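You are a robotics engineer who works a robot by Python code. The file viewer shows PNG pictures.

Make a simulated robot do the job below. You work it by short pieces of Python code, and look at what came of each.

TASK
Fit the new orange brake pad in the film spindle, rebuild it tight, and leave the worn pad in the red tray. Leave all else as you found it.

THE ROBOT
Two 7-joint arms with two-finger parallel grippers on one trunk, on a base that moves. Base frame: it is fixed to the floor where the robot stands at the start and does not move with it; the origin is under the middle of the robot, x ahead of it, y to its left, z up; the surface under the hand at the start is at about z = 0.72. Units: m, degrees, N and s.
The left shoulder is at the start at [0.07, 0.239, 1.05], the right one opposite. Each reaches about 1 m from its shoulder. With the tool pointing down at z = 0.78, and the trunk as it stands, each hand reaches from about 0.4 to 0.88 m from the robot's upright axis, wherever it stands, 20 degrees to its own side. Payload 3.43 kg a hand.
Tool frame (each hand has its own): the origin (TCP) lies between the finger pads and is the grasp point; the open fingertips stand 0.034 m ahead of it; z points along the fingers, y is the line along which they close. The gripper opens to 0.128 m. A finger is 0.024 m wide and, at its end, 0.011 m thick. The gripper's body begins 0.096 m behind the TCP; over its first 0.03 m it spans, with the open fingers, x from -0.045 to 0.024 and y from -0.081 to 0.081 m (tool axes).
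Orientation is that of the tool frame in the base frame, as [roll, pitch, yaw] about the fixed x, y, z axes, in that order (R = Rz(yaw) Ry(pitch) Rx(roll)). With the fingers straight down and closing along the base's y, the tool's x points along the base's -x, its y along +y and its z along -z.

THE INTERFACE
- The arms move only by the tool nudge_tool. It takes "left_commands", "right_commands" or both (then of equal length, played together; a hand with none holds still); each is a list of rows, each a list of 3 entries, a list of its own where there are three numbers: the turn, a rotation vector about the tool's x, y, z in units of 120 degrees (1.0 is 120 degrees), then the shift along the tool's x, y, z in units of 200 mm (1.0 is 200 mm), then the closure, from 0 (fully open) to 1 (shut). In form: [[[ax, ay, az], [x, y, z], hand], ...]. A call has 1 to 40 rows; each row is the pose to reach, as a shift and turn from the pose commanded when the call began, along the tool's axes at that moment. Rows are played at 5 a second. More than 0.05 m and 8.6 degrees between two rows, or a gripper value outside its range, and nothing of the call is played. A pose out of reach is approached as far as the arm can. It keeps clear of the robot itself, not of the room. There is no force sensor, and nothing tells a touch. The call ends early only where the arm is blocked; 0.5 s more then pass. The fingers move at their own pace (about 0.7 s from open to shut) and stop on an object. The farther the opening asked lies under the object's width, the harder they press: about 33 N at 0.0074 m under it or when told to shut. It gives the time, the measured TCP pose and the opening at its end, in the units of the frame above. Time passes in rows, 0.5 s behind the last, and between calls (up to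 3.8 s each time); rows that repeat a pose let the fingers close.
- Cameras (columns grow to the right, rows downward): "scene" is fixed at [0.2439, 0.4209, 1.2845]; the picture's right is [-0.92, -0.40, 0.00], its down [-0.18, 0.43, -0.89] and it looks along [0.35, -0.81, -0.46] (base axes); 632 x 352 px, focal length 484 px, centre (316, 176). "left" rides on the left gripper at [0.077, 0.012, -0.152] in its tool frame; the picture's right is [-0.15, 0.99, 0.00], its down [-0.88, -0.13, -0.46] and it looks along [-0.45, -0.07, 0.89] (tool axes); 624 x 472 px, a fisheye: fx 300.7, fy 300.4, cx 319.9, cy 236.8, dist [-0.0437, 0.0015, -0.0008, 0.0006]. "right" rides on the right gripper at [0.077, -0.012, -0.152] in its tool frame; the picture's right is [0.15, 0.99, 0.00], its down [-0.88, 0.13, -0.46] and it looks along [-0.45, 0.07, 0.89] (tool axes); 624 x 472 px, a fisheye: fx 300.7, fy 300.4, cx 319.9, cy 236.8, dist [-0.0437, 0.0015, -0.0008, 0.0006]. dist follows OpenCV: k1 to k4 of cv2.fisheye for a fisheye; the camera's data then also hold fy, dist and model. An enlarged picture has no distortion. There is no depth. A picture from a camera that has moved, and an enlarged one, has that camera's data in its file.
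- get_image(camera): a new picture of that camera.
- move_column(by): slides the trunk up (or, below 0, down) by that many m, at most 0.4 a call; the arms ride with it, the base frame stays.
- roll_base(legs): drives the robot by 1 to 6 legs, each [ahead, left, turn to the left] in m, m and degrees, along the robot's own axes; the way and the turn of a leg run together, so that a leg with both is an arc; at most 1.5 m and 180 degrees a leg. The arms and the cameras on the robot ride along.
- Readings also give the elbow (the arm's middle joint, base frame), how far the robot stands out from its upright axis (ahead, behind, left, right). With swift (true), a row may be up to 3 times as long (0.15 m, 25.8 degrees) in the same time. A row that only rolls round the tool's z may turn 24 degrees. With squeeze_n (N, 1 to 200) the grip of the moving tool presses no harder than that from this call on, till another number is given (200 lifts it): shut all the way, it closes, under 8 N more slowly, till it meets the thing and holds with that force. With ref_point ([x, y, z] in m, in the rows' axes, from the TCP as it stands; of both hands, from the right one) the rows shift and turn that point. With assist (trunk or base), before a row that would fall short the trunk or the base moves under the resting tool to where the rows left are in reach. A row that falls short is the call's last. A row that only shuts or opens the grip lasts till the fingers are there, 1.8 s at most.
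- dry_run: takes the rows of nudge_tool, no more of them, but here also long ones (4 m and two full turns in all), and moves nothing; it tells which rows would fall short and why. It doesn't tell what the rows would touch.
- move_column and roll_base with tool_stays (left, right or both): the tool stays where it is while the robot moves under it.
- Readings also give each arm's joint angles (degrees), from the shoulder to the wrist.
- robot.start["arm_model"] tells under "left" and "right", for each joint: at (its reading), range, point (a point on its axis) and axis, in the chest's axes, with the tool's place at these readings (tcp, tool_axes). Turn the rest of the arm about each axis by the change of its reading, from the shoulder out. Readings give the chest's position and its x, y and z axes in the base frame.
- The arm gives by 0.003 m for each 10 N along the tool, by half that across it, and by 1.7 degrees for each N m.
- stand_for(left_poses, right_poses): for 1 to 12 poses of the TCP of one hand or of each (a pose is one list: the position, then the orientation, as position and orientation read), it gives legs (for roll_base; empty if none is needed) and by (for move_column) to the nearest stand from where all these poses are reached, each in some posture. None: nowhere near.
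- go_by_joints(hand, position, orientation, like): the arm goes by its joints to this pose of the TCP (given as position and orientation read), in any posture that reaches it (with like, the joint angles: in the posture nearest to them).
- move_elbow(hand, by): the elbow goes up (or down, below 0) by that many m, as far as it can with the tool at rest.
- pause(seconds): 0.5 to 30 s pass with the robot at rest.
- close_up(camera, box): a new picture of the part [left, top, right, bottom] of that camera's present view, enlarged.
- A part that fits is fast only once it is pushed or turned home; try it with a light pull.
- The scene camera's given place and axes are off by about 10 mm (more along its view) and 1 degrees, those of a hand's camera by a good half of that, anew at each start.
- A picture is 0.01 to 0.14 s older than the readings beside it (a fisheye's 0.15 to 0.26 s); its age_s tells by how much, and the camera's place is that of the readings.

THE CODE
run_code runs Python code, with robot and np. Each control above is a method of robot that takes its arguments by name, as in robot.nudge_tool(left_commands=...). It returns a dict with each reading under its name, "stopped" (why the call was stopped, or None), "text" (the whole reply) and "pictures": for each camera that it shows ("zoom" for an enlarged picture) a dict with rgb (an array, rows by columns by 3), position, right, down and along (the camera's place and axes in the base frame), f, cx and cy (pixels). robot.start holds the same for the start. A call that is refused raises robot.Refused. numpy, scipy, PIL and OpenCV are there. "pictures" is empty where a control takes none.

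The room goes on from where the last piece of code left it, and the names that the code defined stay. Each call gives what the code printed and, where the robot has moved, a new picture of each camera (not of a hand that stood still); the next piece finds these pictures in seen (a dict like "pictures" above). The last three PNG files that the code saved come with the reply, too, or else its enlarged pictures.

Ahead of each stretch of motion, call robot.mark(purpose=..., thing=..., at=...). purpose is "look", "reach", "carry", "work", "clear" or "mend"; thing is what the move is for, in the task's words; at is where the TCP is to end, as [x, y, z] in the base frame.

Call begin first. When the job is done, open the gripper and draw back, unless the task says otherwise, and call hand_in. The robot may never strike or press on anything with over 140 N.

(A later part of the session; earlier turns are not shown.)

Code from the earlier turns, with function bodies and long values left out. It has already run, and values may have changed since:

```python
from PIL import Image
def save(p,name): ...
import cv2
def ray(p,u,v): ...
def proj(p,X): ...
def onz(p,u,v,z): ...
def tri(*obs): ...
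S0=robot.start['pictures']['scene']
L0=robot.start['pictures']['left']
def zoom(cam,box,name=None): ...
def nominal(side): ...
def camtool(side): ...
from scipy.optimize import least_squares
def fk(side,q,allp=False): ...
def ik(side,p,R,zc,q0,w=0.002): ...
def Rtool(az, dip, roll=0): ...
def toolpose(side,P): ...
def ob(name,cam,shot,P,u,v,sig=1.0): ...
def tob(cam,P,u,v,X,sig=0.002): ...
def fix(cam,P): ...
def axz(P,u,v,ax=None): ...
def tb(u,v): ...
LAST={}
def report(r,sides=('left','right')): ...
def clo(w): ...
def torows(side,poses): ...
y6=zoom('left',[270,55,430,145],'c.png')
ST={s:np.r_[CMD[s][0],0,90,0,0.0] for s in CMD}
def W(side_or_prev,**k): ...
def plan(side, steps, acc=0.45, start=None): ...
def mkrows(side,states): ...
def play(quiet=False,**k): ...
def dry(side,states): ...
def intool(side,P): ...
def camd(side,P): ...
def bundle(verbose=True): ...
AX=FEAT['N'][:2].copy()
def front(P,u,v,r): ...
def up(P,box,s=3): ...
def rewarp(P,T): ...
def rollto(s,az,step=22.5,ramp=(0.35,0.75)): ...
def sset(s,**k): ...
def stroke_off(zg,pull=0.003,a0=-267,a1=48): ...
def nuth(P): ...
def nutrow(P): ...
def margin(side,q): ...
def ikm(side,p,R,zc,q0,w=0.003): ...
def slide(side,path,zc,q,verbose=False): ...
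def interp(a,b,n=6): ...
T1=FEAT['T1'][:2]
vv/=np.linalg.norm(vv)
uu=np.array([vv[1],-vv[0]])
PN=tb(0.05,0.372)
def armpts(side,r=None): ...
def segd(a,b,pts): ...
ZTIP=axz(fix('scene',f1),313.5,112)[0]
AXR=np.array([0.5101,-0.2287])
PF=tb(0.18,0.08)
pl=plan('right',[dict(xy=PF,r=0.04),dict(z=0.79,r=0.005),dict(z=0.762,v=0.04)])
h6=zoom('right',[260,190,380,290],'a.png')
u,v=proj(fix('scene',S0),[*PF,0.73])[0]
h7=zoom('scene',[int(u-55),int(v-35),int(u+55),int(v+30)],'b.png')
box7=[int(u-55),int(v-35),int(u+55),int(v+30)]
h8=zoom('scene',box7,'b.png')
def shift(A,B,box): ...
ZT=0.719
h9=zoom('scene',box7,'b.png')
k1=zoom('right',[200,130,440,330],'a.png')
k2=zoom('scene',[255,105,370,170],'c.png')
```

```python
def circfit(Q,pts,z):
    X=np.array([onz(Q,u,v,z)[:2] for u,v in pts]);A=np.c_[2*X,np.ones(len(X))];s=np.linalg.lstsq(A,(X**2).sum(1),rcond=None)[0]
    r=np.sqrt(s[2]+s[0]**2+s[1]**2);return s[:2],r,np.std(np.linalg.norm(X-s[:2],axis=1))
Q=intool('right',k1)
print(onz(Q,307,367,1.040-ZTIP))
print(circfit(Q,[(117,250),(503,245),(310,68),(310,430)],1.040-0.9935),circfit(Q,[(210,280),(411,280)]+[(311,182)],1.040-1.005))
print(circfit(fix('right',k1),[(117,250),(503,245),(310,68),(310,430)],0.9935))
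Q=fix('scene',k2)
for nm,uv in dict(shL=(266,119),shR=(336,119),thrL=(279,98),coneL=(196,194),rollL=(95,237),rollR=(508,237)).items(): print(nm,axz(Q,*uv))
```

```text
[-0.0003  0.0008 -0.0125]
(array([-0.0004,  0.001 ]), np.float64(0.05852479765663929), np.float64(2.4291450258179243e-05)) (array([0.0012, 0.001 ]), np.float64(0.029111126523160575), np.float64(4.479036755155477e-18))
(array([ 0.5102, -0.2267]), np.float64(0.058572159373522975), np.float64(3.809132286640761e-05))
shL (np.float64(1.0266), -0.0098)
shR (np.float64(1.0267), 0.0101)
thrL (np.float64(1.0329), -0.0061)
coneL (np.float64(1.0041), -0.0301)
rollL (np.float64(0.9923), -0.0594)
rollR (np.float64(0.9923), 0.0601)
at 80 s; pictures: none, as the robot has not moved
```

```python
AXR=np.array([0.5105,-0.2280])
r=play(right=plan('right',[dict(xy=AXR,z=0.98,v=0.08),dict(w=0)]))
ROLLGRIP=ST['right'].copy();k3=zoom('right',[200,150,440,350],'a.png');camd('right',k3)
assert LAST['right_grip_width']>0.11
PR=tb(0.35,0.085);print(PR)
pl=plan('right',[dict(z=1.235,v=0.1)],acc=0.2);dry('right',pl)
robot.mark(purpose='carry',thing='film roll with its top cone to the table',at=[*PR,0.877])
r=play(right=pl)
k4=zoom('right',[200,150,440,350],'b.png');camd('right',k4);k5=zoom('scene',[255,215,375,300],'c.png')
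```

```text
6 rows
right pos [ 0.5091 -0.2253  0.9811] d(mm) [-1.4  2.7  1.1] drot [-0.25  0.19 -0.2 ] w 0.12 q [72.3, 46.8, -91.7, 117.2, -107.7, 82.9, -89.1]
t 82.3 chest [0.006, -0.0011, 1.3698] base [-0.0033, 0.0015, 0.2]
cam-derived tcp - cmd [-0.1  3.8  1. ] [-0.16  0.11 -0.15]
[ 0.5961 -0.4396]
every row is in reach
16 rows
right pos [ 0.5113 -0.2269  1.2349] d(mm) [ 0.8  1.1 -0.1] drot [-0.12  0.25 -0.2 ] w 0.12 q [95.1, 47.1, -78.8, 119.9, -79.4, 101.2, -86.6]
t 86.6 chest [0.0078, -0.0021, 1.3688] base [-0.0033, 0.0015, 0.2]
cam-derived tcp - cmd [ 1.2  2.5 -0.2] [ 0.    0.17 -0.28]
at 87 s; pictures: scene, right, a.png, b.png, c.png
```

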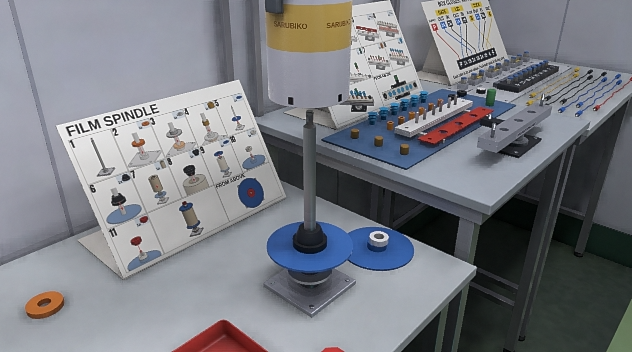

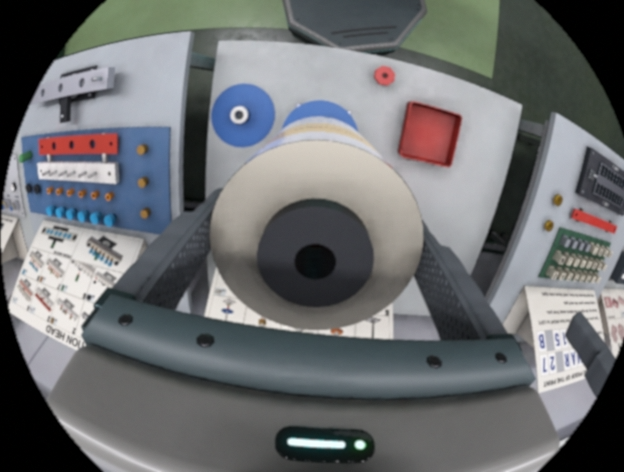

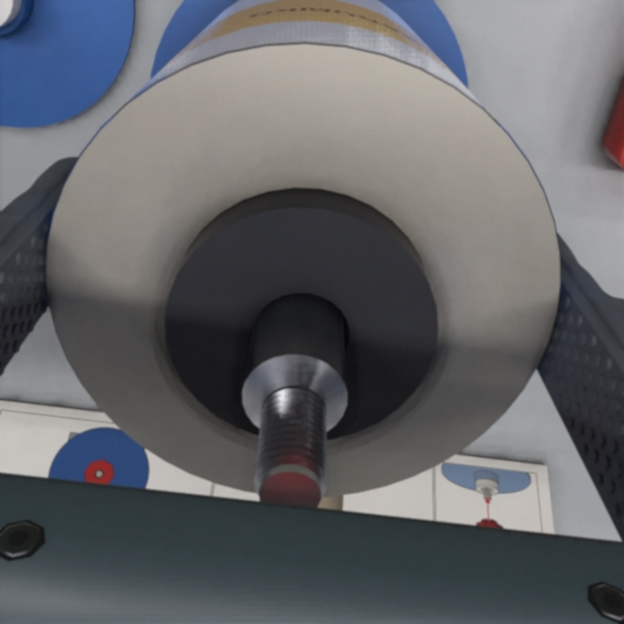

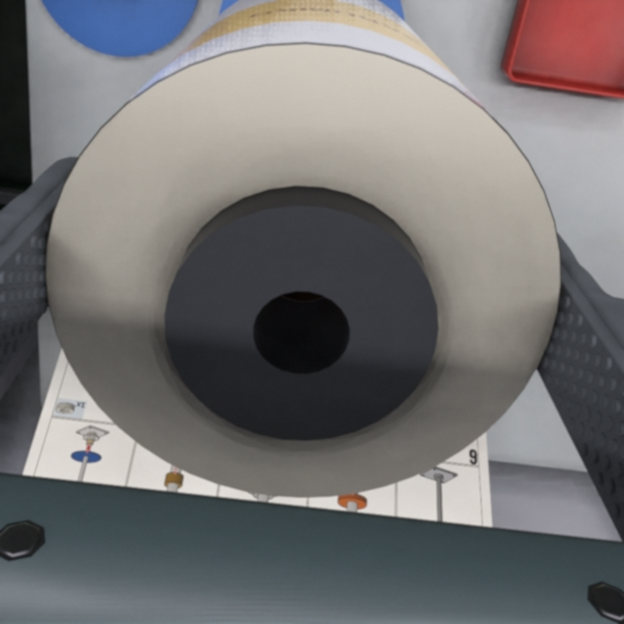

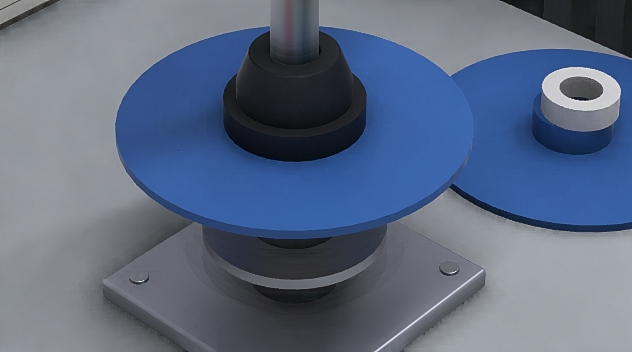

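```python
pl=plan('right',[dict(xy=PR,r=0.07,v=0.15),dict(z=0.905,r=0.005,v=0.15),dict(z=0.8755,v=0.035)],acc=0.3);dry('right',pl)
r=play(right=pl)
k6=zoom('right',[200,150,440,350],'a.png');camd('right',k6)
u,v=proj(fix('scene',S0),[*PR,0.75])[0];boxR=[int(u-55),int(v-40),int(u+55),int(v+35)]
k7=zoom('scene',boxR,'b.png')
Q=fix('scene',k7);print(proj(Q,[[*(PR+0.06*np.array([np.cos(a),np.sin(a)])),0.719] for a in np.radians([60,90,114,140])]))
```

```text
every row is in reach
24 rows
right pos [ 0.5952 -0.4377  0.8783] d(mm) [-0.9  1.9  2.8] drot [-0.06  0.13 -0.2 ] w 0.12 q [63.9, 55.6, -89.5, 85.4, -103.9, 67.9, -128.3]
t 91.9 chest [0.0069, -0.003, 1.3691] base [-0.0033, 0.0015, 0.2]
cam-derived tcp - cmd [0.2 1.1 3.3] [ 0.04  0.07 -0.19]
[[216.2197 284.5489]
 [267.8018 307.5163]
 [321.3187 313.5192]
 [378.5991 305.8375]]
at 92 s; pictures: scene, right, a.png, b.png
```

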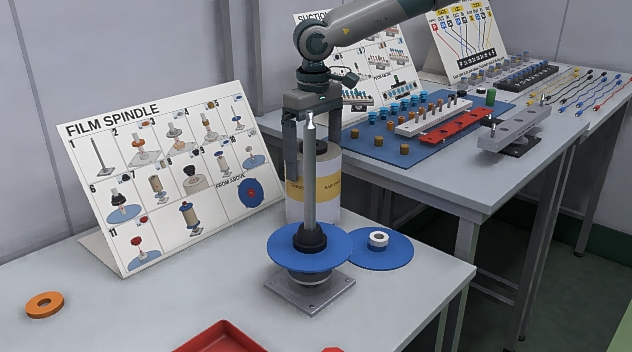

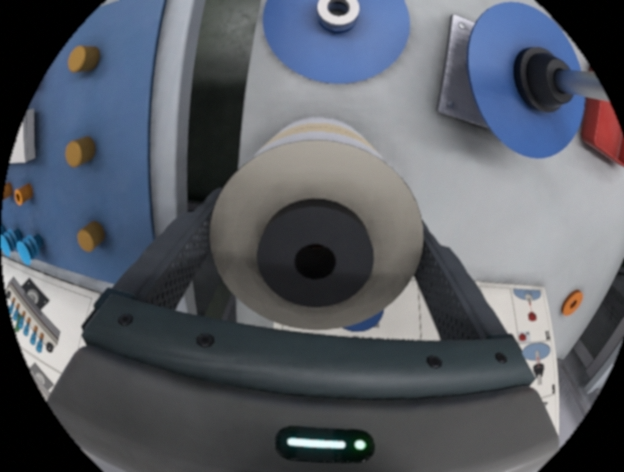

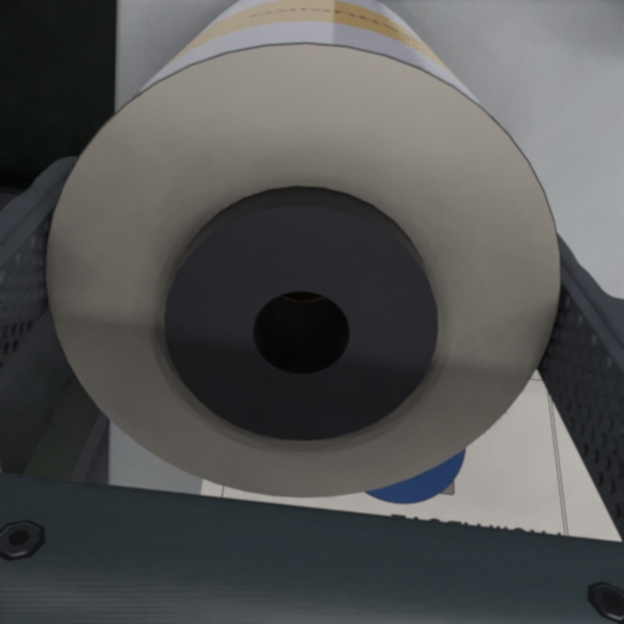

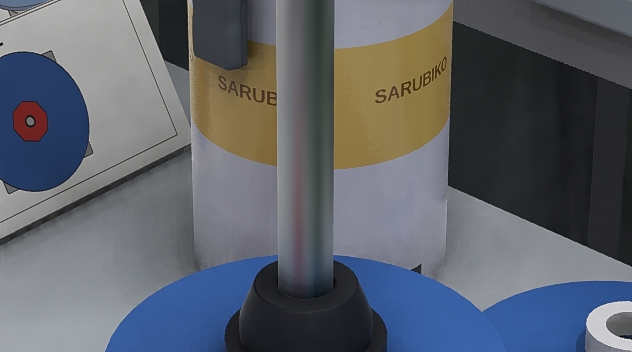

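```python
robot.mark(purpose='clear',thing='film roll',at=[*PR,0.96])
r=play(right=[sset(ST['right'],z=0.8768),sset(ST['right'],z=0.8768,w=0.128)])
ROLLPLACE=ST['right'].copy();k8=zoom('right',[200,150,440,350]);print(shift(k6,k8,(150,170,450,450)))
k9=zoom('scene',boxR);print(shift(k7,k9,(340,40,460,200)))
ims=[]
for b in ([222,100,252,135],[195,105,225,145],[172,198,206,238],[145,172,175,208]):
    P=zoom('scene',b);cx=(b[0]+b[2])/2;cy=(b[1]+b[3])/2;s=P['f']/483.6
    u=(cx-316)*s+P['cx'];v=(cy-176)*s+P['cy']
    ims.append(cv2.resize(cv2.getRectSubPix(P['rgb'],(int(34*s),int(42*s)),(u,v)),(476,588),interpolation=cv2.INTER_CUBIC))
Image.fromarray(np.vstack([np.hstack(ims[:2]),np.hstack(ims[2:])])).save('a.png')
zoom('right',[440,280,560,400],'b.png');zoom('left',[120,80,240,160],'c.png');
```

```text
2 rows
right pos [ 0.596  -0.4367  0.8769] d(mm) [-0.1  2.9  0.1] drot [ 0.07  0.19 -0.2 ] w 0.1278 q [63.7, 55.5, -89.4, 85.0, -103.7, 67.8, -128.6]
t 93.0 chest [0.0063, -0.0024, 1.37] base [-0.0033, 0.0015, 0.2]
(2.07, -0.57, 1.0)
(-0.09, 0.04, 0.99)
at 93 s; pictures: scene, right, a.png, b.png, c.png
```

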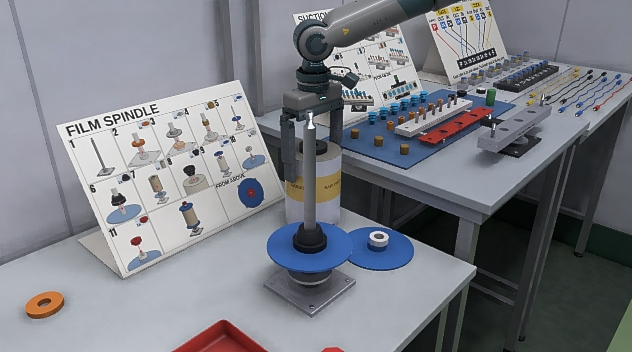

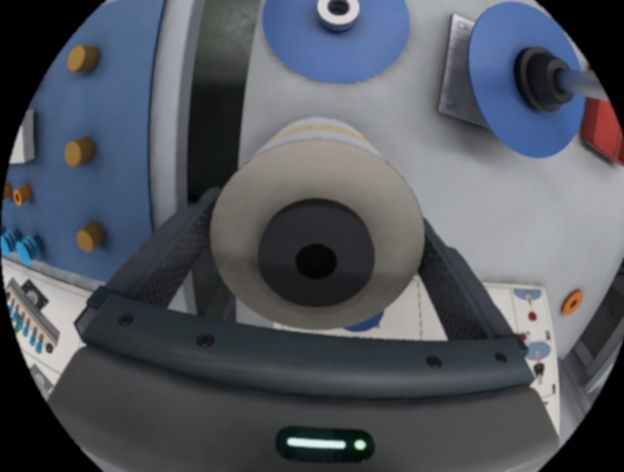

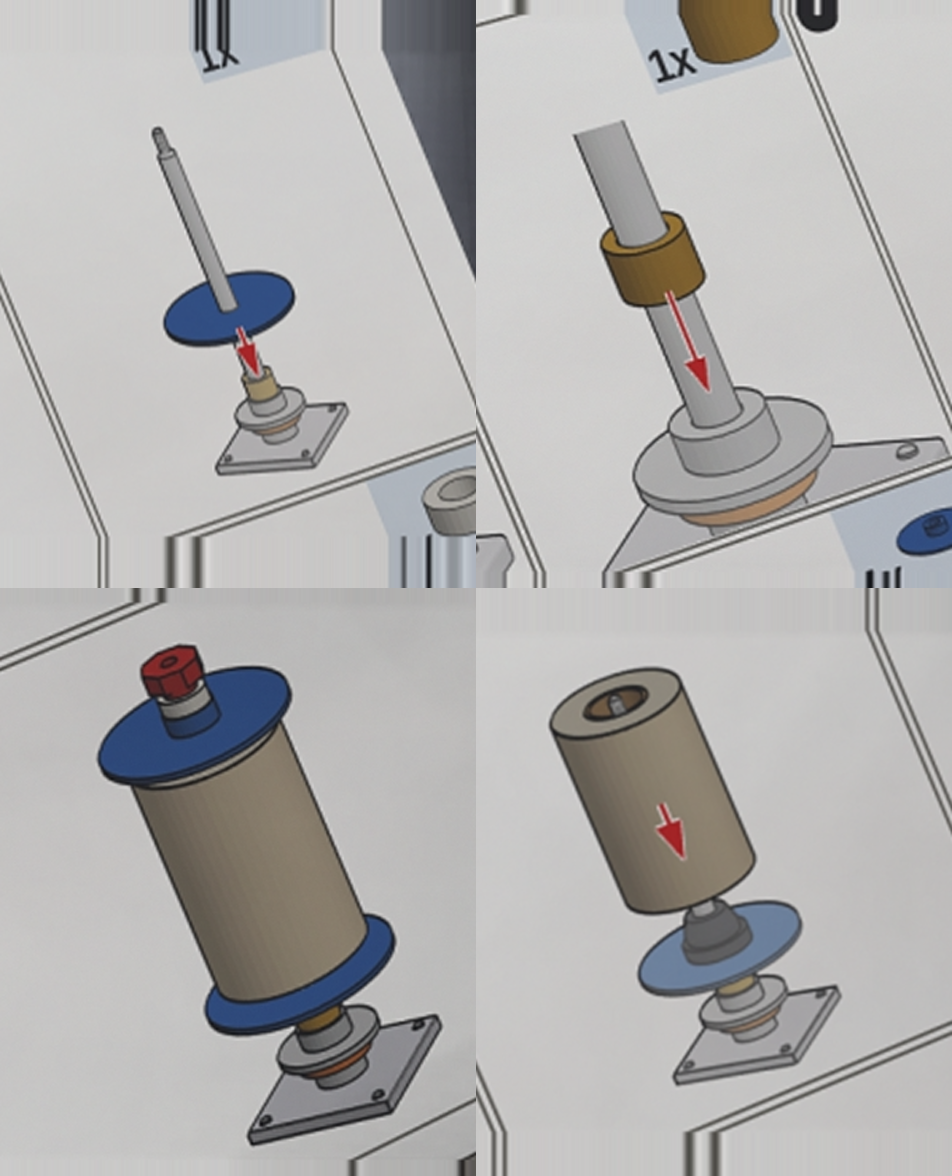

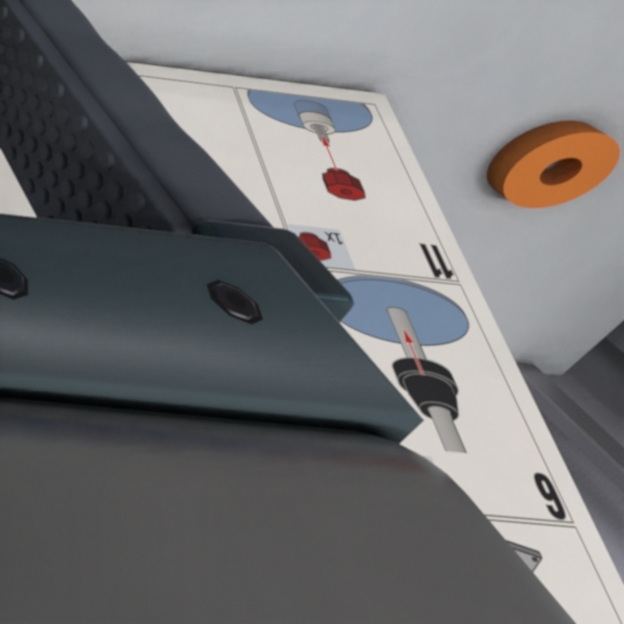

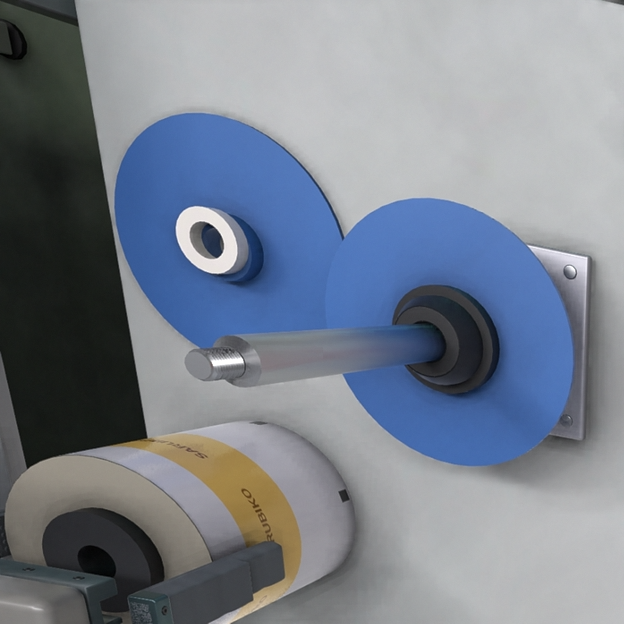

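```python
CORN=np.array([-0.012,0,0.034])
def tcp_for(C,az,dip): return np.array(C)-Rtool(az,dip,180)@CORN
def boxpts(x,y,z,n=(3,5,4)):
    return np.array(np.meshgrid(np.linspace(*x,n[0]),np.linspace(*y,n[1]),np.linspace(*z,n[2]))).reshape(3,-1).T
def gripper(side,w):
    s=1 if side=='left' else -1;h=w/2
    f=np.vstack([boxpts((-.012,.012),(sg*h,sg*(h+.011)),(-.012,.034),(3,2,8)) for sg in(-1,1)]+[boxpts((-.013,.013),(sg*h,sg*(h+.017)),(-.096,-.012),(3,2,8)) for sg in(-1,1)])
    b=boxpts((-.045,.024),(-.083,.083),(-.15,-.096),(4,12,4))
    a=np.linspace(0,2*np.pi,16,endpoint=False);wr=np.vstack([np.c_[.05*np.cos(a),.05*np.sin(a),np.full(16,z)] for z in np.linspace(-.28,-.15,6)])
    c=boxpts((.055,.115),(.012*s-.025,.012*s+.025),(-.19,-.135),(3,3,3))
    return dict(finger=f,body=b,wrist=wr,cam=c)
def cyl(xy,r,z0,z1):
    xy=np.array(xy)
    def f(P):
        a=np.linalg.norm(P[:,:2]-xy,axis=1)-r;b=np.maximum(z0-P[:,2],P[:,2]-z1)
        return np.where((a<0)&(b<0),np.maximum(a,b),np.hypot(np.maximum(a,0),np.maximum(b,0)))
    return f
def tbox(u0,u1,v0,v1,z0,z1):
    def f(P):
        u=(P[:,:2]-T1)@uu;v=(P[:,:2]-T1)@vv
        D=np.c_[np.maximum(u0-u,u-u1),np.maximum(v0-v,v-v1),np.maximum(z0-P[:,2],P[:,2]-z1)]
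        return np.where((D<0).all(1),D.max(1),np.linalg.norm(np.maximum(D,0),axis=1))
    return f
def cardf(P):
    u=(P[:,:2]-T1)@uu-0.455;v=(P[:,:2]-T1)@vv;z=P[:,2]-ZT
    return np.hypot(np.maximum(-(u*0.85-z*0.53),0),np.hypot(np.maximum(np.maximum(0.04-v,v-0.475),0),np.maximum(u*0.53+z*0.85-0.33,0)))
# tray corners from two left views
Qa=fix('left',L0);Qb=fix('left',y6)
for a,b in (((260,59),(68,237)),((361,72),(267,276)),((345,166),(229,486)),((247,153),(44,450))):
    X,e=tri((Qa,*a),(Qb,*b));print(X,(X[:2]-T1)@uu,(X[:2]-T1)@vv,e)
OB=dict(table=tbox(0,0.6,0,0.756,0.3,ZT),plate=tbox(.138,.258,.198,.318,ZT,0.73),shaft=cyl(AX,.01,ZT,ZTIP),lowflange=cyl(AX,.075,.807,.8114),disc=cyl(AX,.04,.753,.758),
  roll=cyl(PR,.06,ZT,.902),topfl=cyl(PF,.075,ZT,ZT+.004),spacer=cyl(PF,.023,ZT,.75),nut=cyl(PN+[0,.003],.025,ZT,.742),tray=tbox(.08,.225,.425,.57,ZT,.755),card=cardf,
  nbr=tbox(-.05,.6,-.9,-.05,.3,.76),nbl=tbox(-.05,.6,.81,1.6,.3,.76))
def check(side,states,skip=(),thr=0.025,arm=True,zc=None,q=None):
    res={};q=np.array(LAST[side+'_joint angles']) if q is None else q;zc=LAST['chest position'][2] if zc is None else zc;worst=0
    for i,s in enumerate(states):
        R=Rtool(*s[3:6]);parts={k:v@R.T+s[:3] for k,v in gripper(side,max(0.128*(1-s[6]),0.035)).items()};rad={}
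        if arm:
            q,e=ikm(side,s[:3],R,zc,q);worst=max(worst,e);P=fk(side,q,True)[2]+[0.006,0,zc]
            parts['forearm']=P[3]+np.linspace(0,1,12)[:,None]*(P[5]-P[3]);rad['forearm']=0.05
            parts['upper']=P[1]+np.linspace(0,1,8)[:,None]*(P[3]-P[1]);rad['upper']=0.065
        for k,v in parts.items():
            for n,f in OB.items():
                if n in skip:continue
                d=f(v).min()-rad.get(k,0)
                if d<res.get((k,n),(thr,))[0]:res[(k,n)]=(round(float(d),4),i)
    print(side,len(states),'rows; near:',res,'ik err',round(worst,2),'q end',q.round(0))
    return q
AZL,DIP=-25,38
dirv=lambda az:np.array([np.cos(np.radians(az)),np.sin(np.radians(az))])
def Lp(xy,z,az=None,back=0.0,dip=None):
    az=AZL if az is None else az
    return tcp_for([*(np.array(xy)+dirv(az)*(0.002-back)),z],az,DIP if dip is None else dip)
plL=plan('left',[dict(p=Lp(AX,0.90,back=0.085),az=AZL,dip=DIP,roll=180,w=0.085,r=0.04,om=41),dict(p=Lp(AX,0.83,back=0.01),r=0.01,v=0.1),dict(p=Lp(AX,0.8195),v=0.06)])
check('left',plL);dry('left',plL)
```

```text
[ 0.4669 -0.0188  0.7709] 0.09042336636377513 0.44045217020750865 [0.00012558261937194694, 0.00012558261937197976]
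[0.5038 0.1003 0.7555] 0.08644530265650915 0.5651255559810451 [0.0016339753891960824, 0.0016339753891961388]
[0.6323 0.0629 0.7258] 0.2200670095223993 0.5716907562175714 [0.0017460781885546982, 0.0017460781885546958]
[ 0.5866 -0.0636  0.7474] 0.2181641546226042 0.4372596159811416 [0.000166086301373858, 0.00016608630137397902]
left 32 rows; near: {('finger', 'lowflange'): (0.0081, 31)} ik err 0.0 q end [  58.   -8. -120.   90.    2.  -75.  -74.]
every row is in reach
at 93 s; pictures: scene
```

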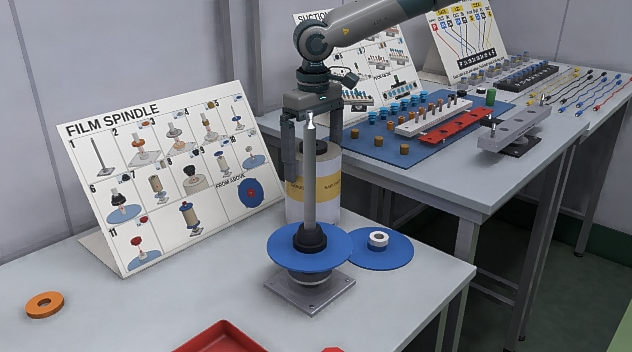

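```python
robot.mark(purpose='reach',thing='lower cone',at=Lp(AX,0.8135).tolist())
r=play(left=plL)
c1=zoom('left',[230,130,410,290],'a.png');camd('left',c1)
c2=zoom('scene',[260,205,360,270],'b.png');c3=zoom('right',[470,20,600,150],'c.png')
```

```text
32 rows
left pos [ 0.4951 -0.2173  0.8512] d(mm) [0.6 2.1 1.3] drot [ 0.04  0.09 -0.  ] w 0.0856 q [60.6, -8.6, -122.5, 91.2, 3.0, -76.0, -71.0]
t 100.6 chest [0.0059, -0.0031, 1.3693] base [-0.0033, 0.0015, 0.2]
cam-derived tcp - cmd [-1.6  1.5  0.6] [-0.07  0.07 -0.01]
at 101 s; pictures: scene, left, a.png, b.png, c.png
```

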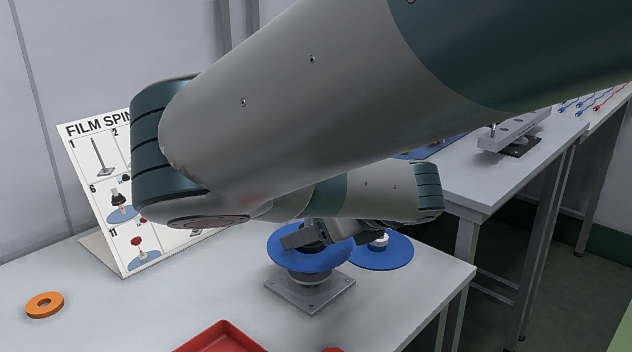

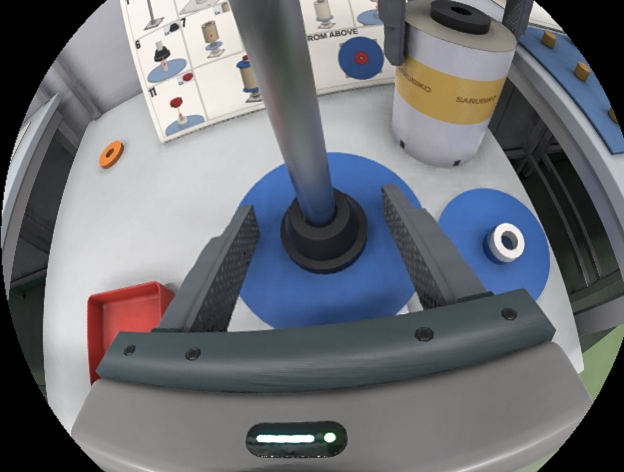

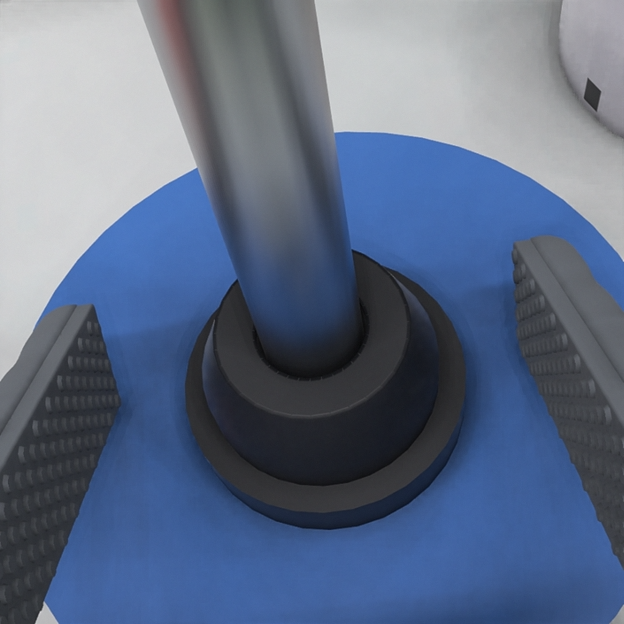

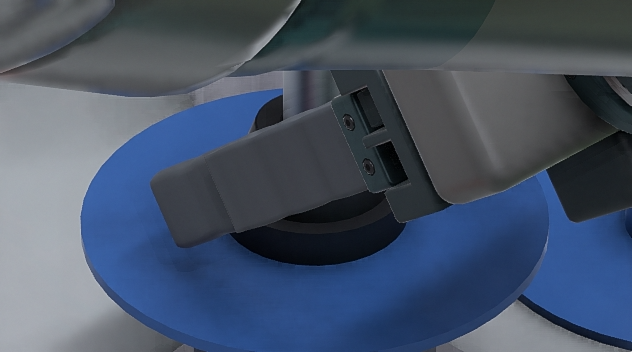

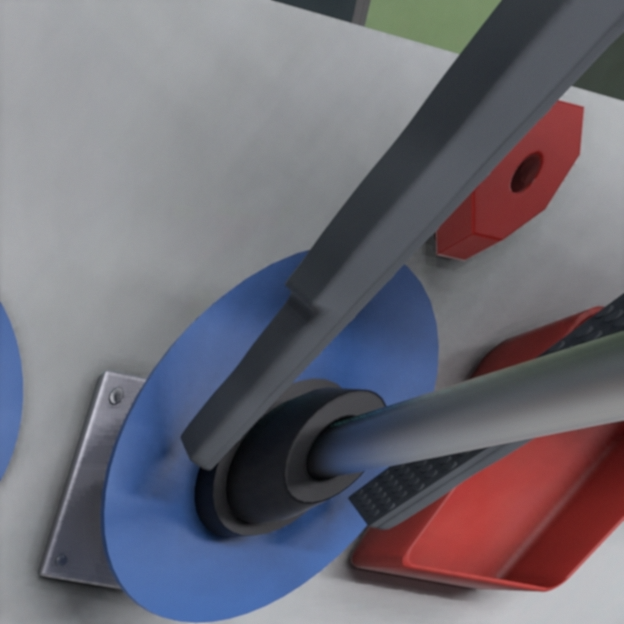

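```python
def circ3(xy,r,z,n=72):
    a=np.linspace(0,2*np.pi,n);return np.c_[xy[0]+r*np.cos(a),xy[1]+r*np.sin(a),np.full(n,z)]
def overlay(Q,curves,name,pts=(),s=2):
    im=cv2.resize(Q['rgb'],None,fx=s,fy=s,interpolation=cv2.INTER_CUBIC);im=(255*(im/255.)**0.75).astype(np.uint8)
    for c in curves:
        for u,v in proj(Q,c): 
            if abs(u)<5000 and abs(v)<5000: cv2.circle(im,(int(round((u+.5)*s-.5)),int(round((v+.5)*s-.5))),1,(0,255,0),-1)
    for p in pts:
        u,v=proj(Q,p)[0];cv2.drawMarker(im,(int(round((u+.5)*s)),int(round((v+.5)*s))),(255,255,0),cv2.MARKER_CROSS,12,1)
    Image.fromarray(im).save(name)
def vline(Q,xy,r,z0,z1):
    d=np.array(xy)-Q['position'][:2];D=np.linalg.norm(d);d/=D;n=np.array([-d[1],d[0]]);c=np.sqrt(1-(r/D)**2)
    return [np.array([[*(xy+sg*r*c*n-d*r*r/D),z] for z in np.linspace(z0,z1,40)]) for sg in(-1,1)]
def tipsW(side,P,w):
    t,Rt=toolpose(side,P);return [t+Rt@np.array([sx*.012,sy*(w/2+.0006),.034]) for sy in(-1,1) for sx in(1,-1)]
def circ3d(Q,pts,r,z0):
    def f(x):return [np.linalg.norm(onz(Q,u,v,x[2])[:2]-x[:2])-r for u,v in pts]
    c,_,_=circfit(Q,pts,z0);s=least_squares(f,[*c,z0],x_scale=1e-3);return s.x,np.std(s.fun)
Q=fix('left',c1);print(LAST['left_elbow'])
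print(circfit(Q,[(186,395),(466,375),(330,513),(215,465),(440,455),(420,288)],0.8224))
overlay(Q,[circ3(AX,.03,.8224),circ3(AX,.03,.8114),circ3(AX,.075,.8114,200),*vline(Q,AX,.01,.845,1.0)],'a.png',tipsW('left',c1,0.0856))
Q=fix('right',c3);overlay(Q,[circ3(AX,.03,.8224),circ3(AX,.075,.8114,200),*vline(Q,AX,.01,.845,1.0)],'b.png',tipsW('left',c1,0.0856))
print(np.mean(tipsW('left',c1,0.0856)[1::2],0))
```

```text
[0.4282, 0.1482, 1.1496]
(array([ 0.5081, -0.2268]), np.float64(0.02969634590050302), np.float64(0.0001542281321293351))
[ 0.5104 -0.2261  0.8201]
at 101 s; pictures: a.png, b.png
```

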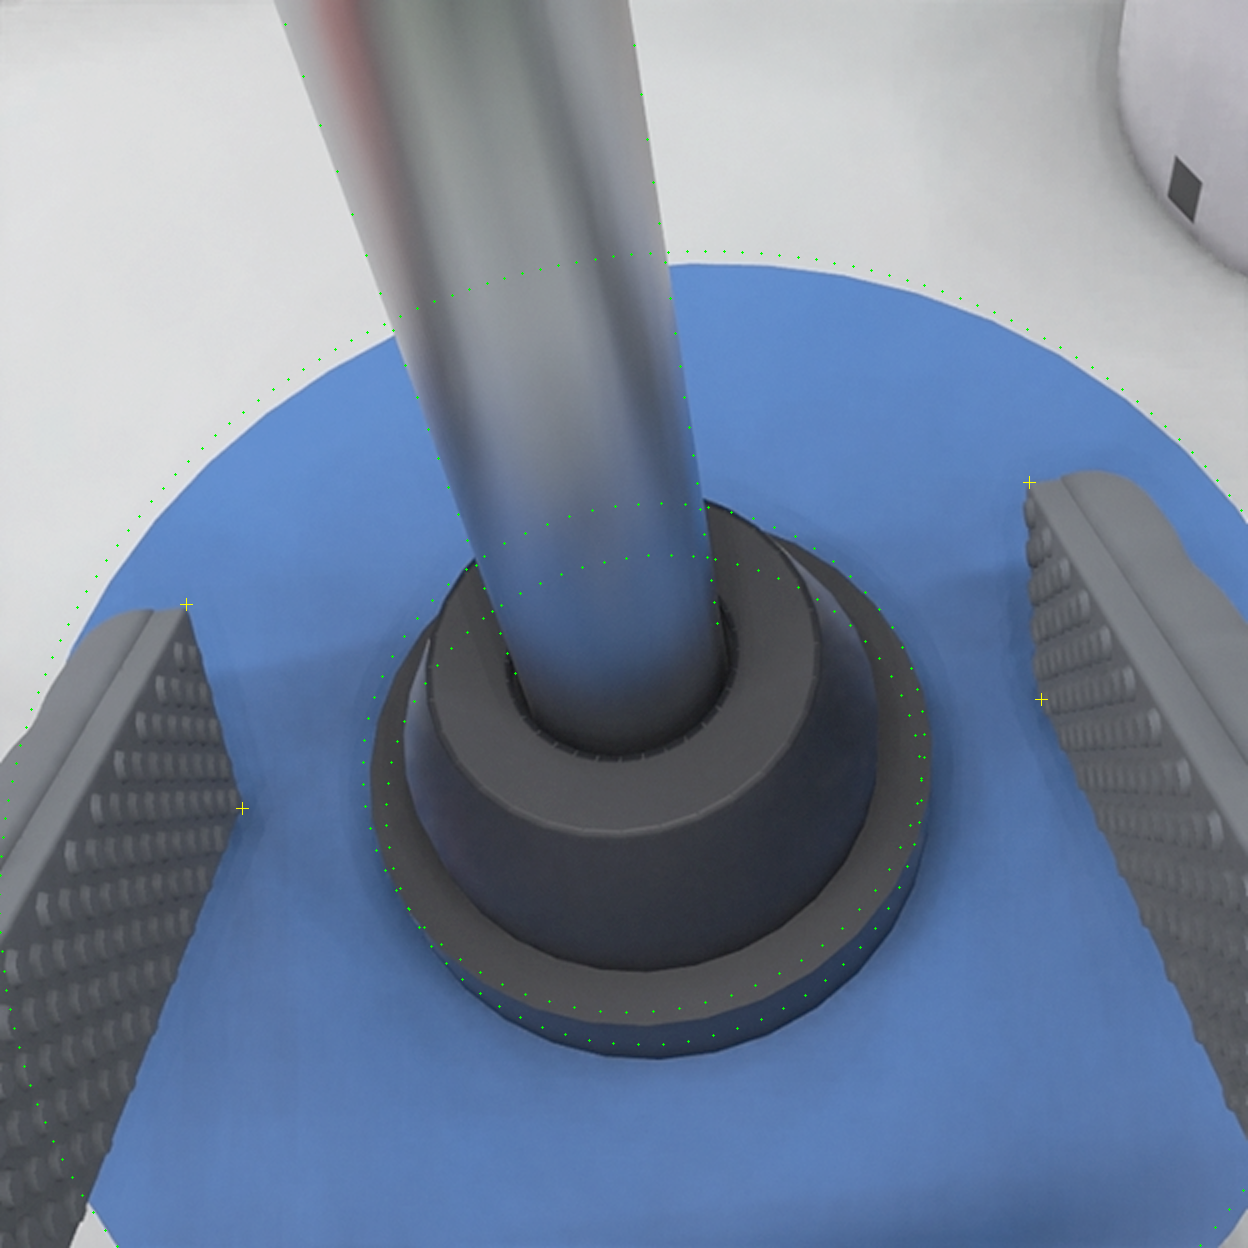

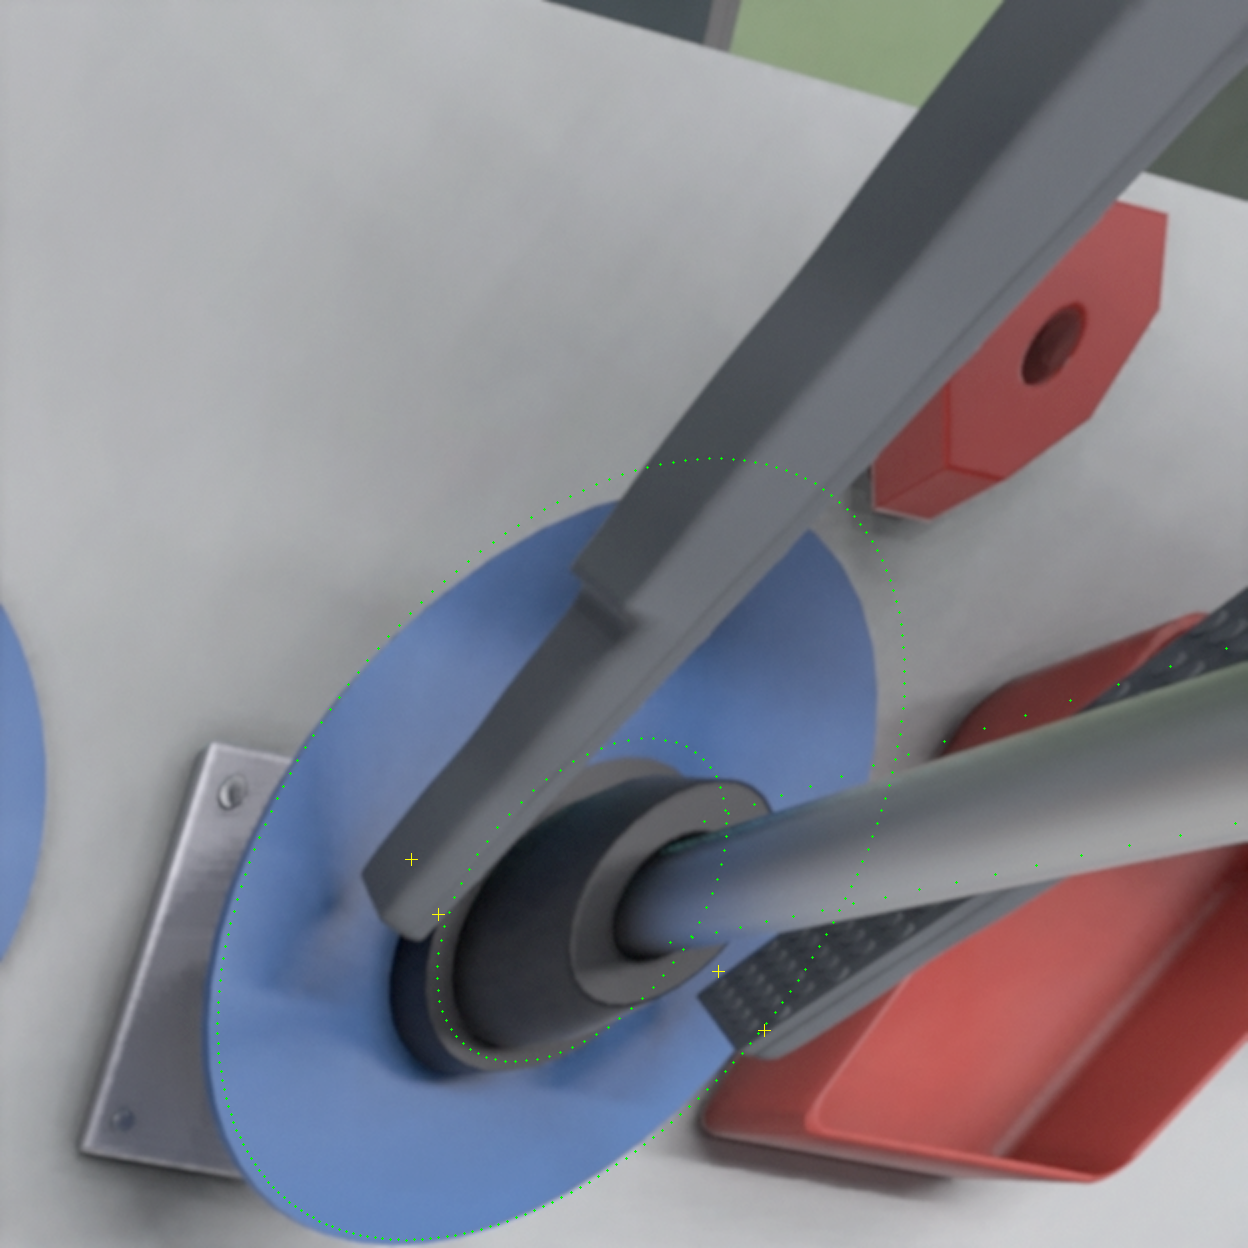

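```python
AXL=AX+np.array([-0.0002,-0.0017])
r=play(left=plan('left',[dict(p=Lp(AXL,0.812),w=0.072,v=0.04),dict(w=0)]))
CONEGRIP=ST['left'].copy();c4=zoom('left',[230,130,410,290],'a.png');camd('left',c4)
assert 0.055<LAST['left_grip_width']<0.063
PC=tb(0.385,0.56)
pl=plan('left',[dict(p=Lp(AXL,1.075),v=0.09)],acc=0.2);check('left',pl,skip=('lowflange',));dry('left',pl)
robot.mark(purpose='carry',thing='lower cone to the table',at=Lp(PC,ZT+0.001).tolist())
r=play(left=pl)
c5=zoom('left',[230,130,410,290],'b.png');camd('left',c5)
```

```text
3 rows
left pos [ 0.4945 -0.2175  0.8426] d(mm) [0.2 3.6 0.2] drot [ 0.08  0.18 -0.1 ] w 0.0588 q [59.8, -8.8, -122.8, 89.9, 2.6, -75.3, -70.9]
t 102.8 chest [0.0058, -0.0032, 1.3693] base [-0.0033, 0.0015, 0.2]
cam-derived tcp - cmd [-1.3  2.3  0.2] [ 0.06  0.21 -0.02]
left 17 rows; near: {('finger', 'shaft'): (0.0059, 12)} ik err 0.0 q end [  78.   -7. -100.  115.   24.  -95.  -83.]
every row is in reach
17 rows
left pos [ 0.4927 -0.2205  1.1055] d(mm) [-1.6  0.6  0.1] drot [ 0.18  0.25 -0.02] w 0.0588 q [81.1, -7.4, -102.6, 115.7, 25.9, -93.7, -79.1]
t 106.7 chest [0.0054, -0.0032, 1.3706] base [-0.0033, 0.0015, 0.2]
cam-derived tcp - cmd [-2.9  1.   0.7] [ 0.24  0.35 -0.07]
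at 107 s; pictures: scene, left, a.png, b.png
```

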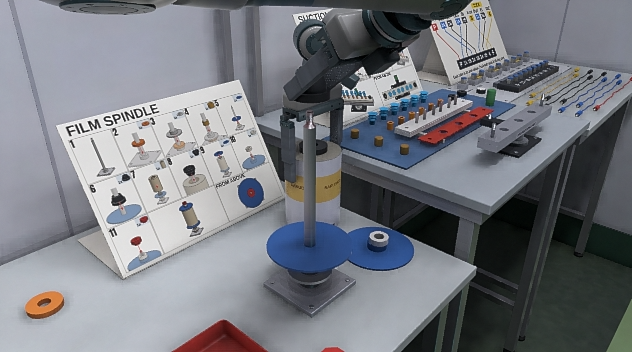

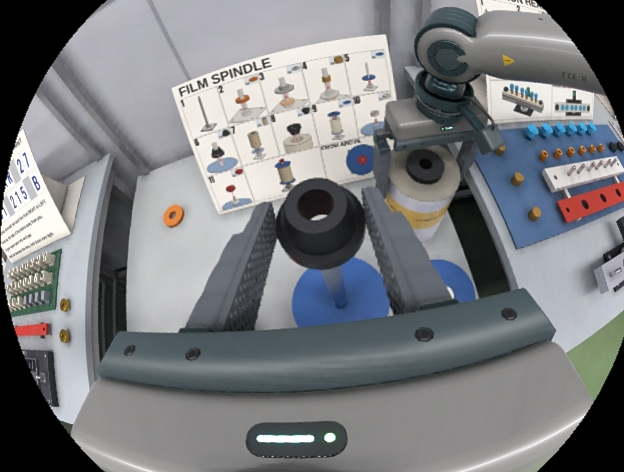

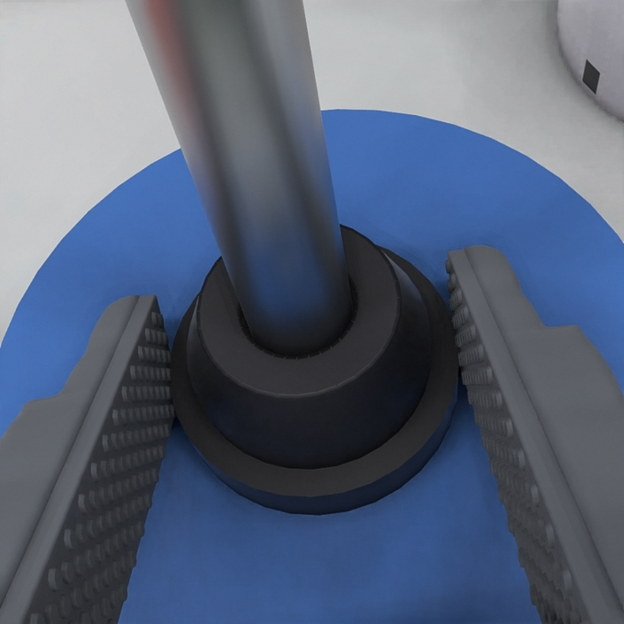

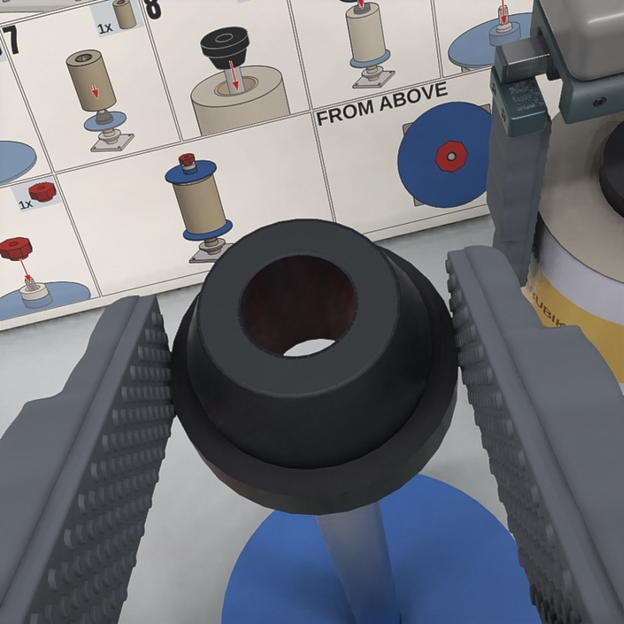

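```python
PC=tb(0.35,0.575);PB=tb(0.35,0.49);PD=tb(0.35,0.405)
pl=plan('left',[dict(p=Lp(AXL+0.35*(PC-AXL),1.075),r=0.07),dict(p=Lp(PC,0.86),r=0.07),dict(p=Lp(PC,0.745),r=0.005),dict(p=Lp(PC,0.7182),v=0.035)],acc=0.35)
check('left',pl);dry('left',pl)
r=play(left=pl)
c6=zoom('left',[230,130,410,290],'a.png');camd('left',c6)
u,v=proj(fix('scene',S0),[*PC,0.74])[0];boxC=[int(u-45),int(v-35),int(u+45),min(352,int(v+30))]
c7=zoom('scene',boxC,'b.png')
```

```text
left 20 rows; near: {('finger', 'shaft'): (0.0226, 1), ('finger', 'table'): (-0.0008, 19), ('body', 'tray'): (0.0172, 19)} ik err 0.0 q end [  53.   13. -107.   58.  -12.  -25.  -80.]
every row is in reach
20 rows
left pos [0.7397 0.0341 0.7527] d(mm) [-0.7  3.2  4.1] drot [ 0.08  0.18 -0.1 ] w 0.0588 q [53.6, 14.8, -105.7, 59.9, -10.9, -25.9, -81.9]
t 111.1 chest [0.0054, -0.0017, 1.3693] base [-0.0033, 0.0015, 0.2]
cam-derived tcp - cmd [-0.9  3.3  3.2] [ 0.2   0.22 -0.13]
at 111 s; pictures: scene, left, a.png, b.png
```

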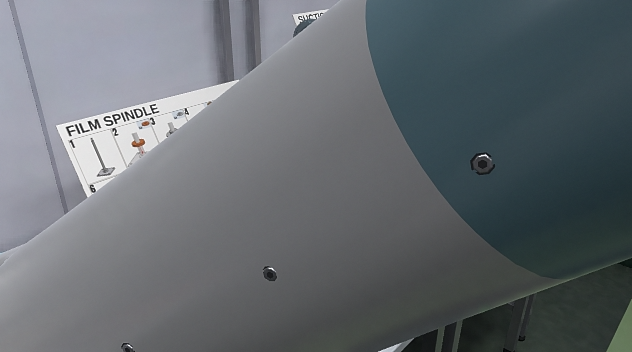

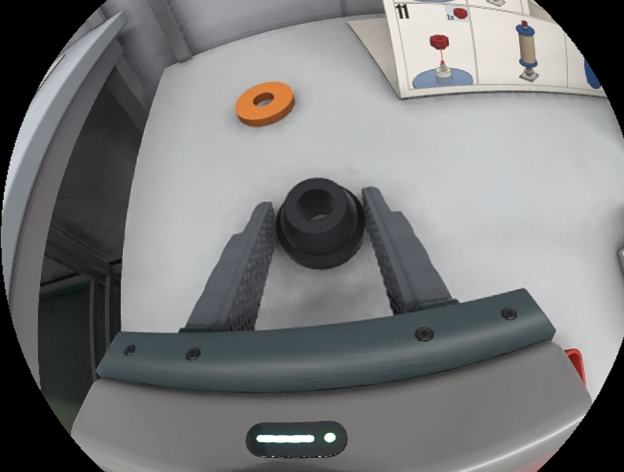

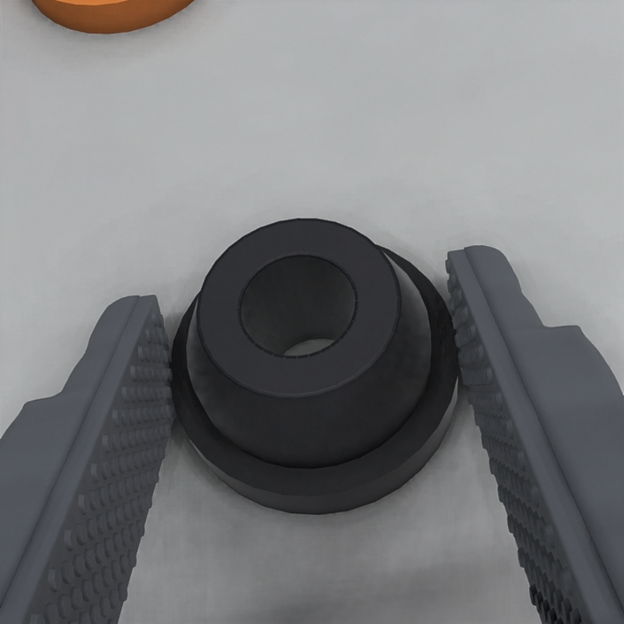

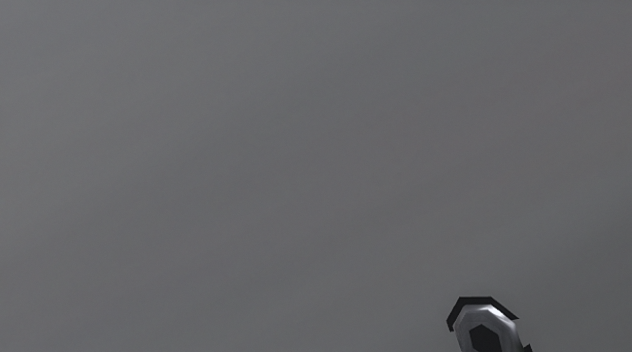

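```python
robot.mark(purpose='clear',thing='lower cone',at=Lp(PC,0.80,back=0.03).tolist())
r=play(left=[sset(ST['left'],p=Lp(PC,0.7205)),sset(ST['left'],p=Lp(PC,0.7205),w=0.08)])
CONEPLACE=ST['left'].copy();c8=zoom('left',[230,130,410,290],'a.png');camd('left',c8);print(shift(c6,c8,(190,215,440,520)))
p1=zoom('left',[225,70,305,140],'b.png')
```

```text
2 rows
left pos [0.7405 0.0334 0.7526] d(mm) [0.1 2.5 1.7] drot [ 0.13  0.27 -0.1 ] w 0.0795 q [53.9, 14.9, -105.9, 60.1, -10.5, -26.1, -82.0]
t 111.9 chest [0.0054, -0.0017, 1.3692] base [-0.0033, 0.0015, 0.2]
cam-derived tcp - cmd [-1.5  4.   1.3] [ 0.19  0.28 -0.13]
(2.74, 3.28, 0.99)
at 112 s; pictures: scene, left, a.png, b.png
```

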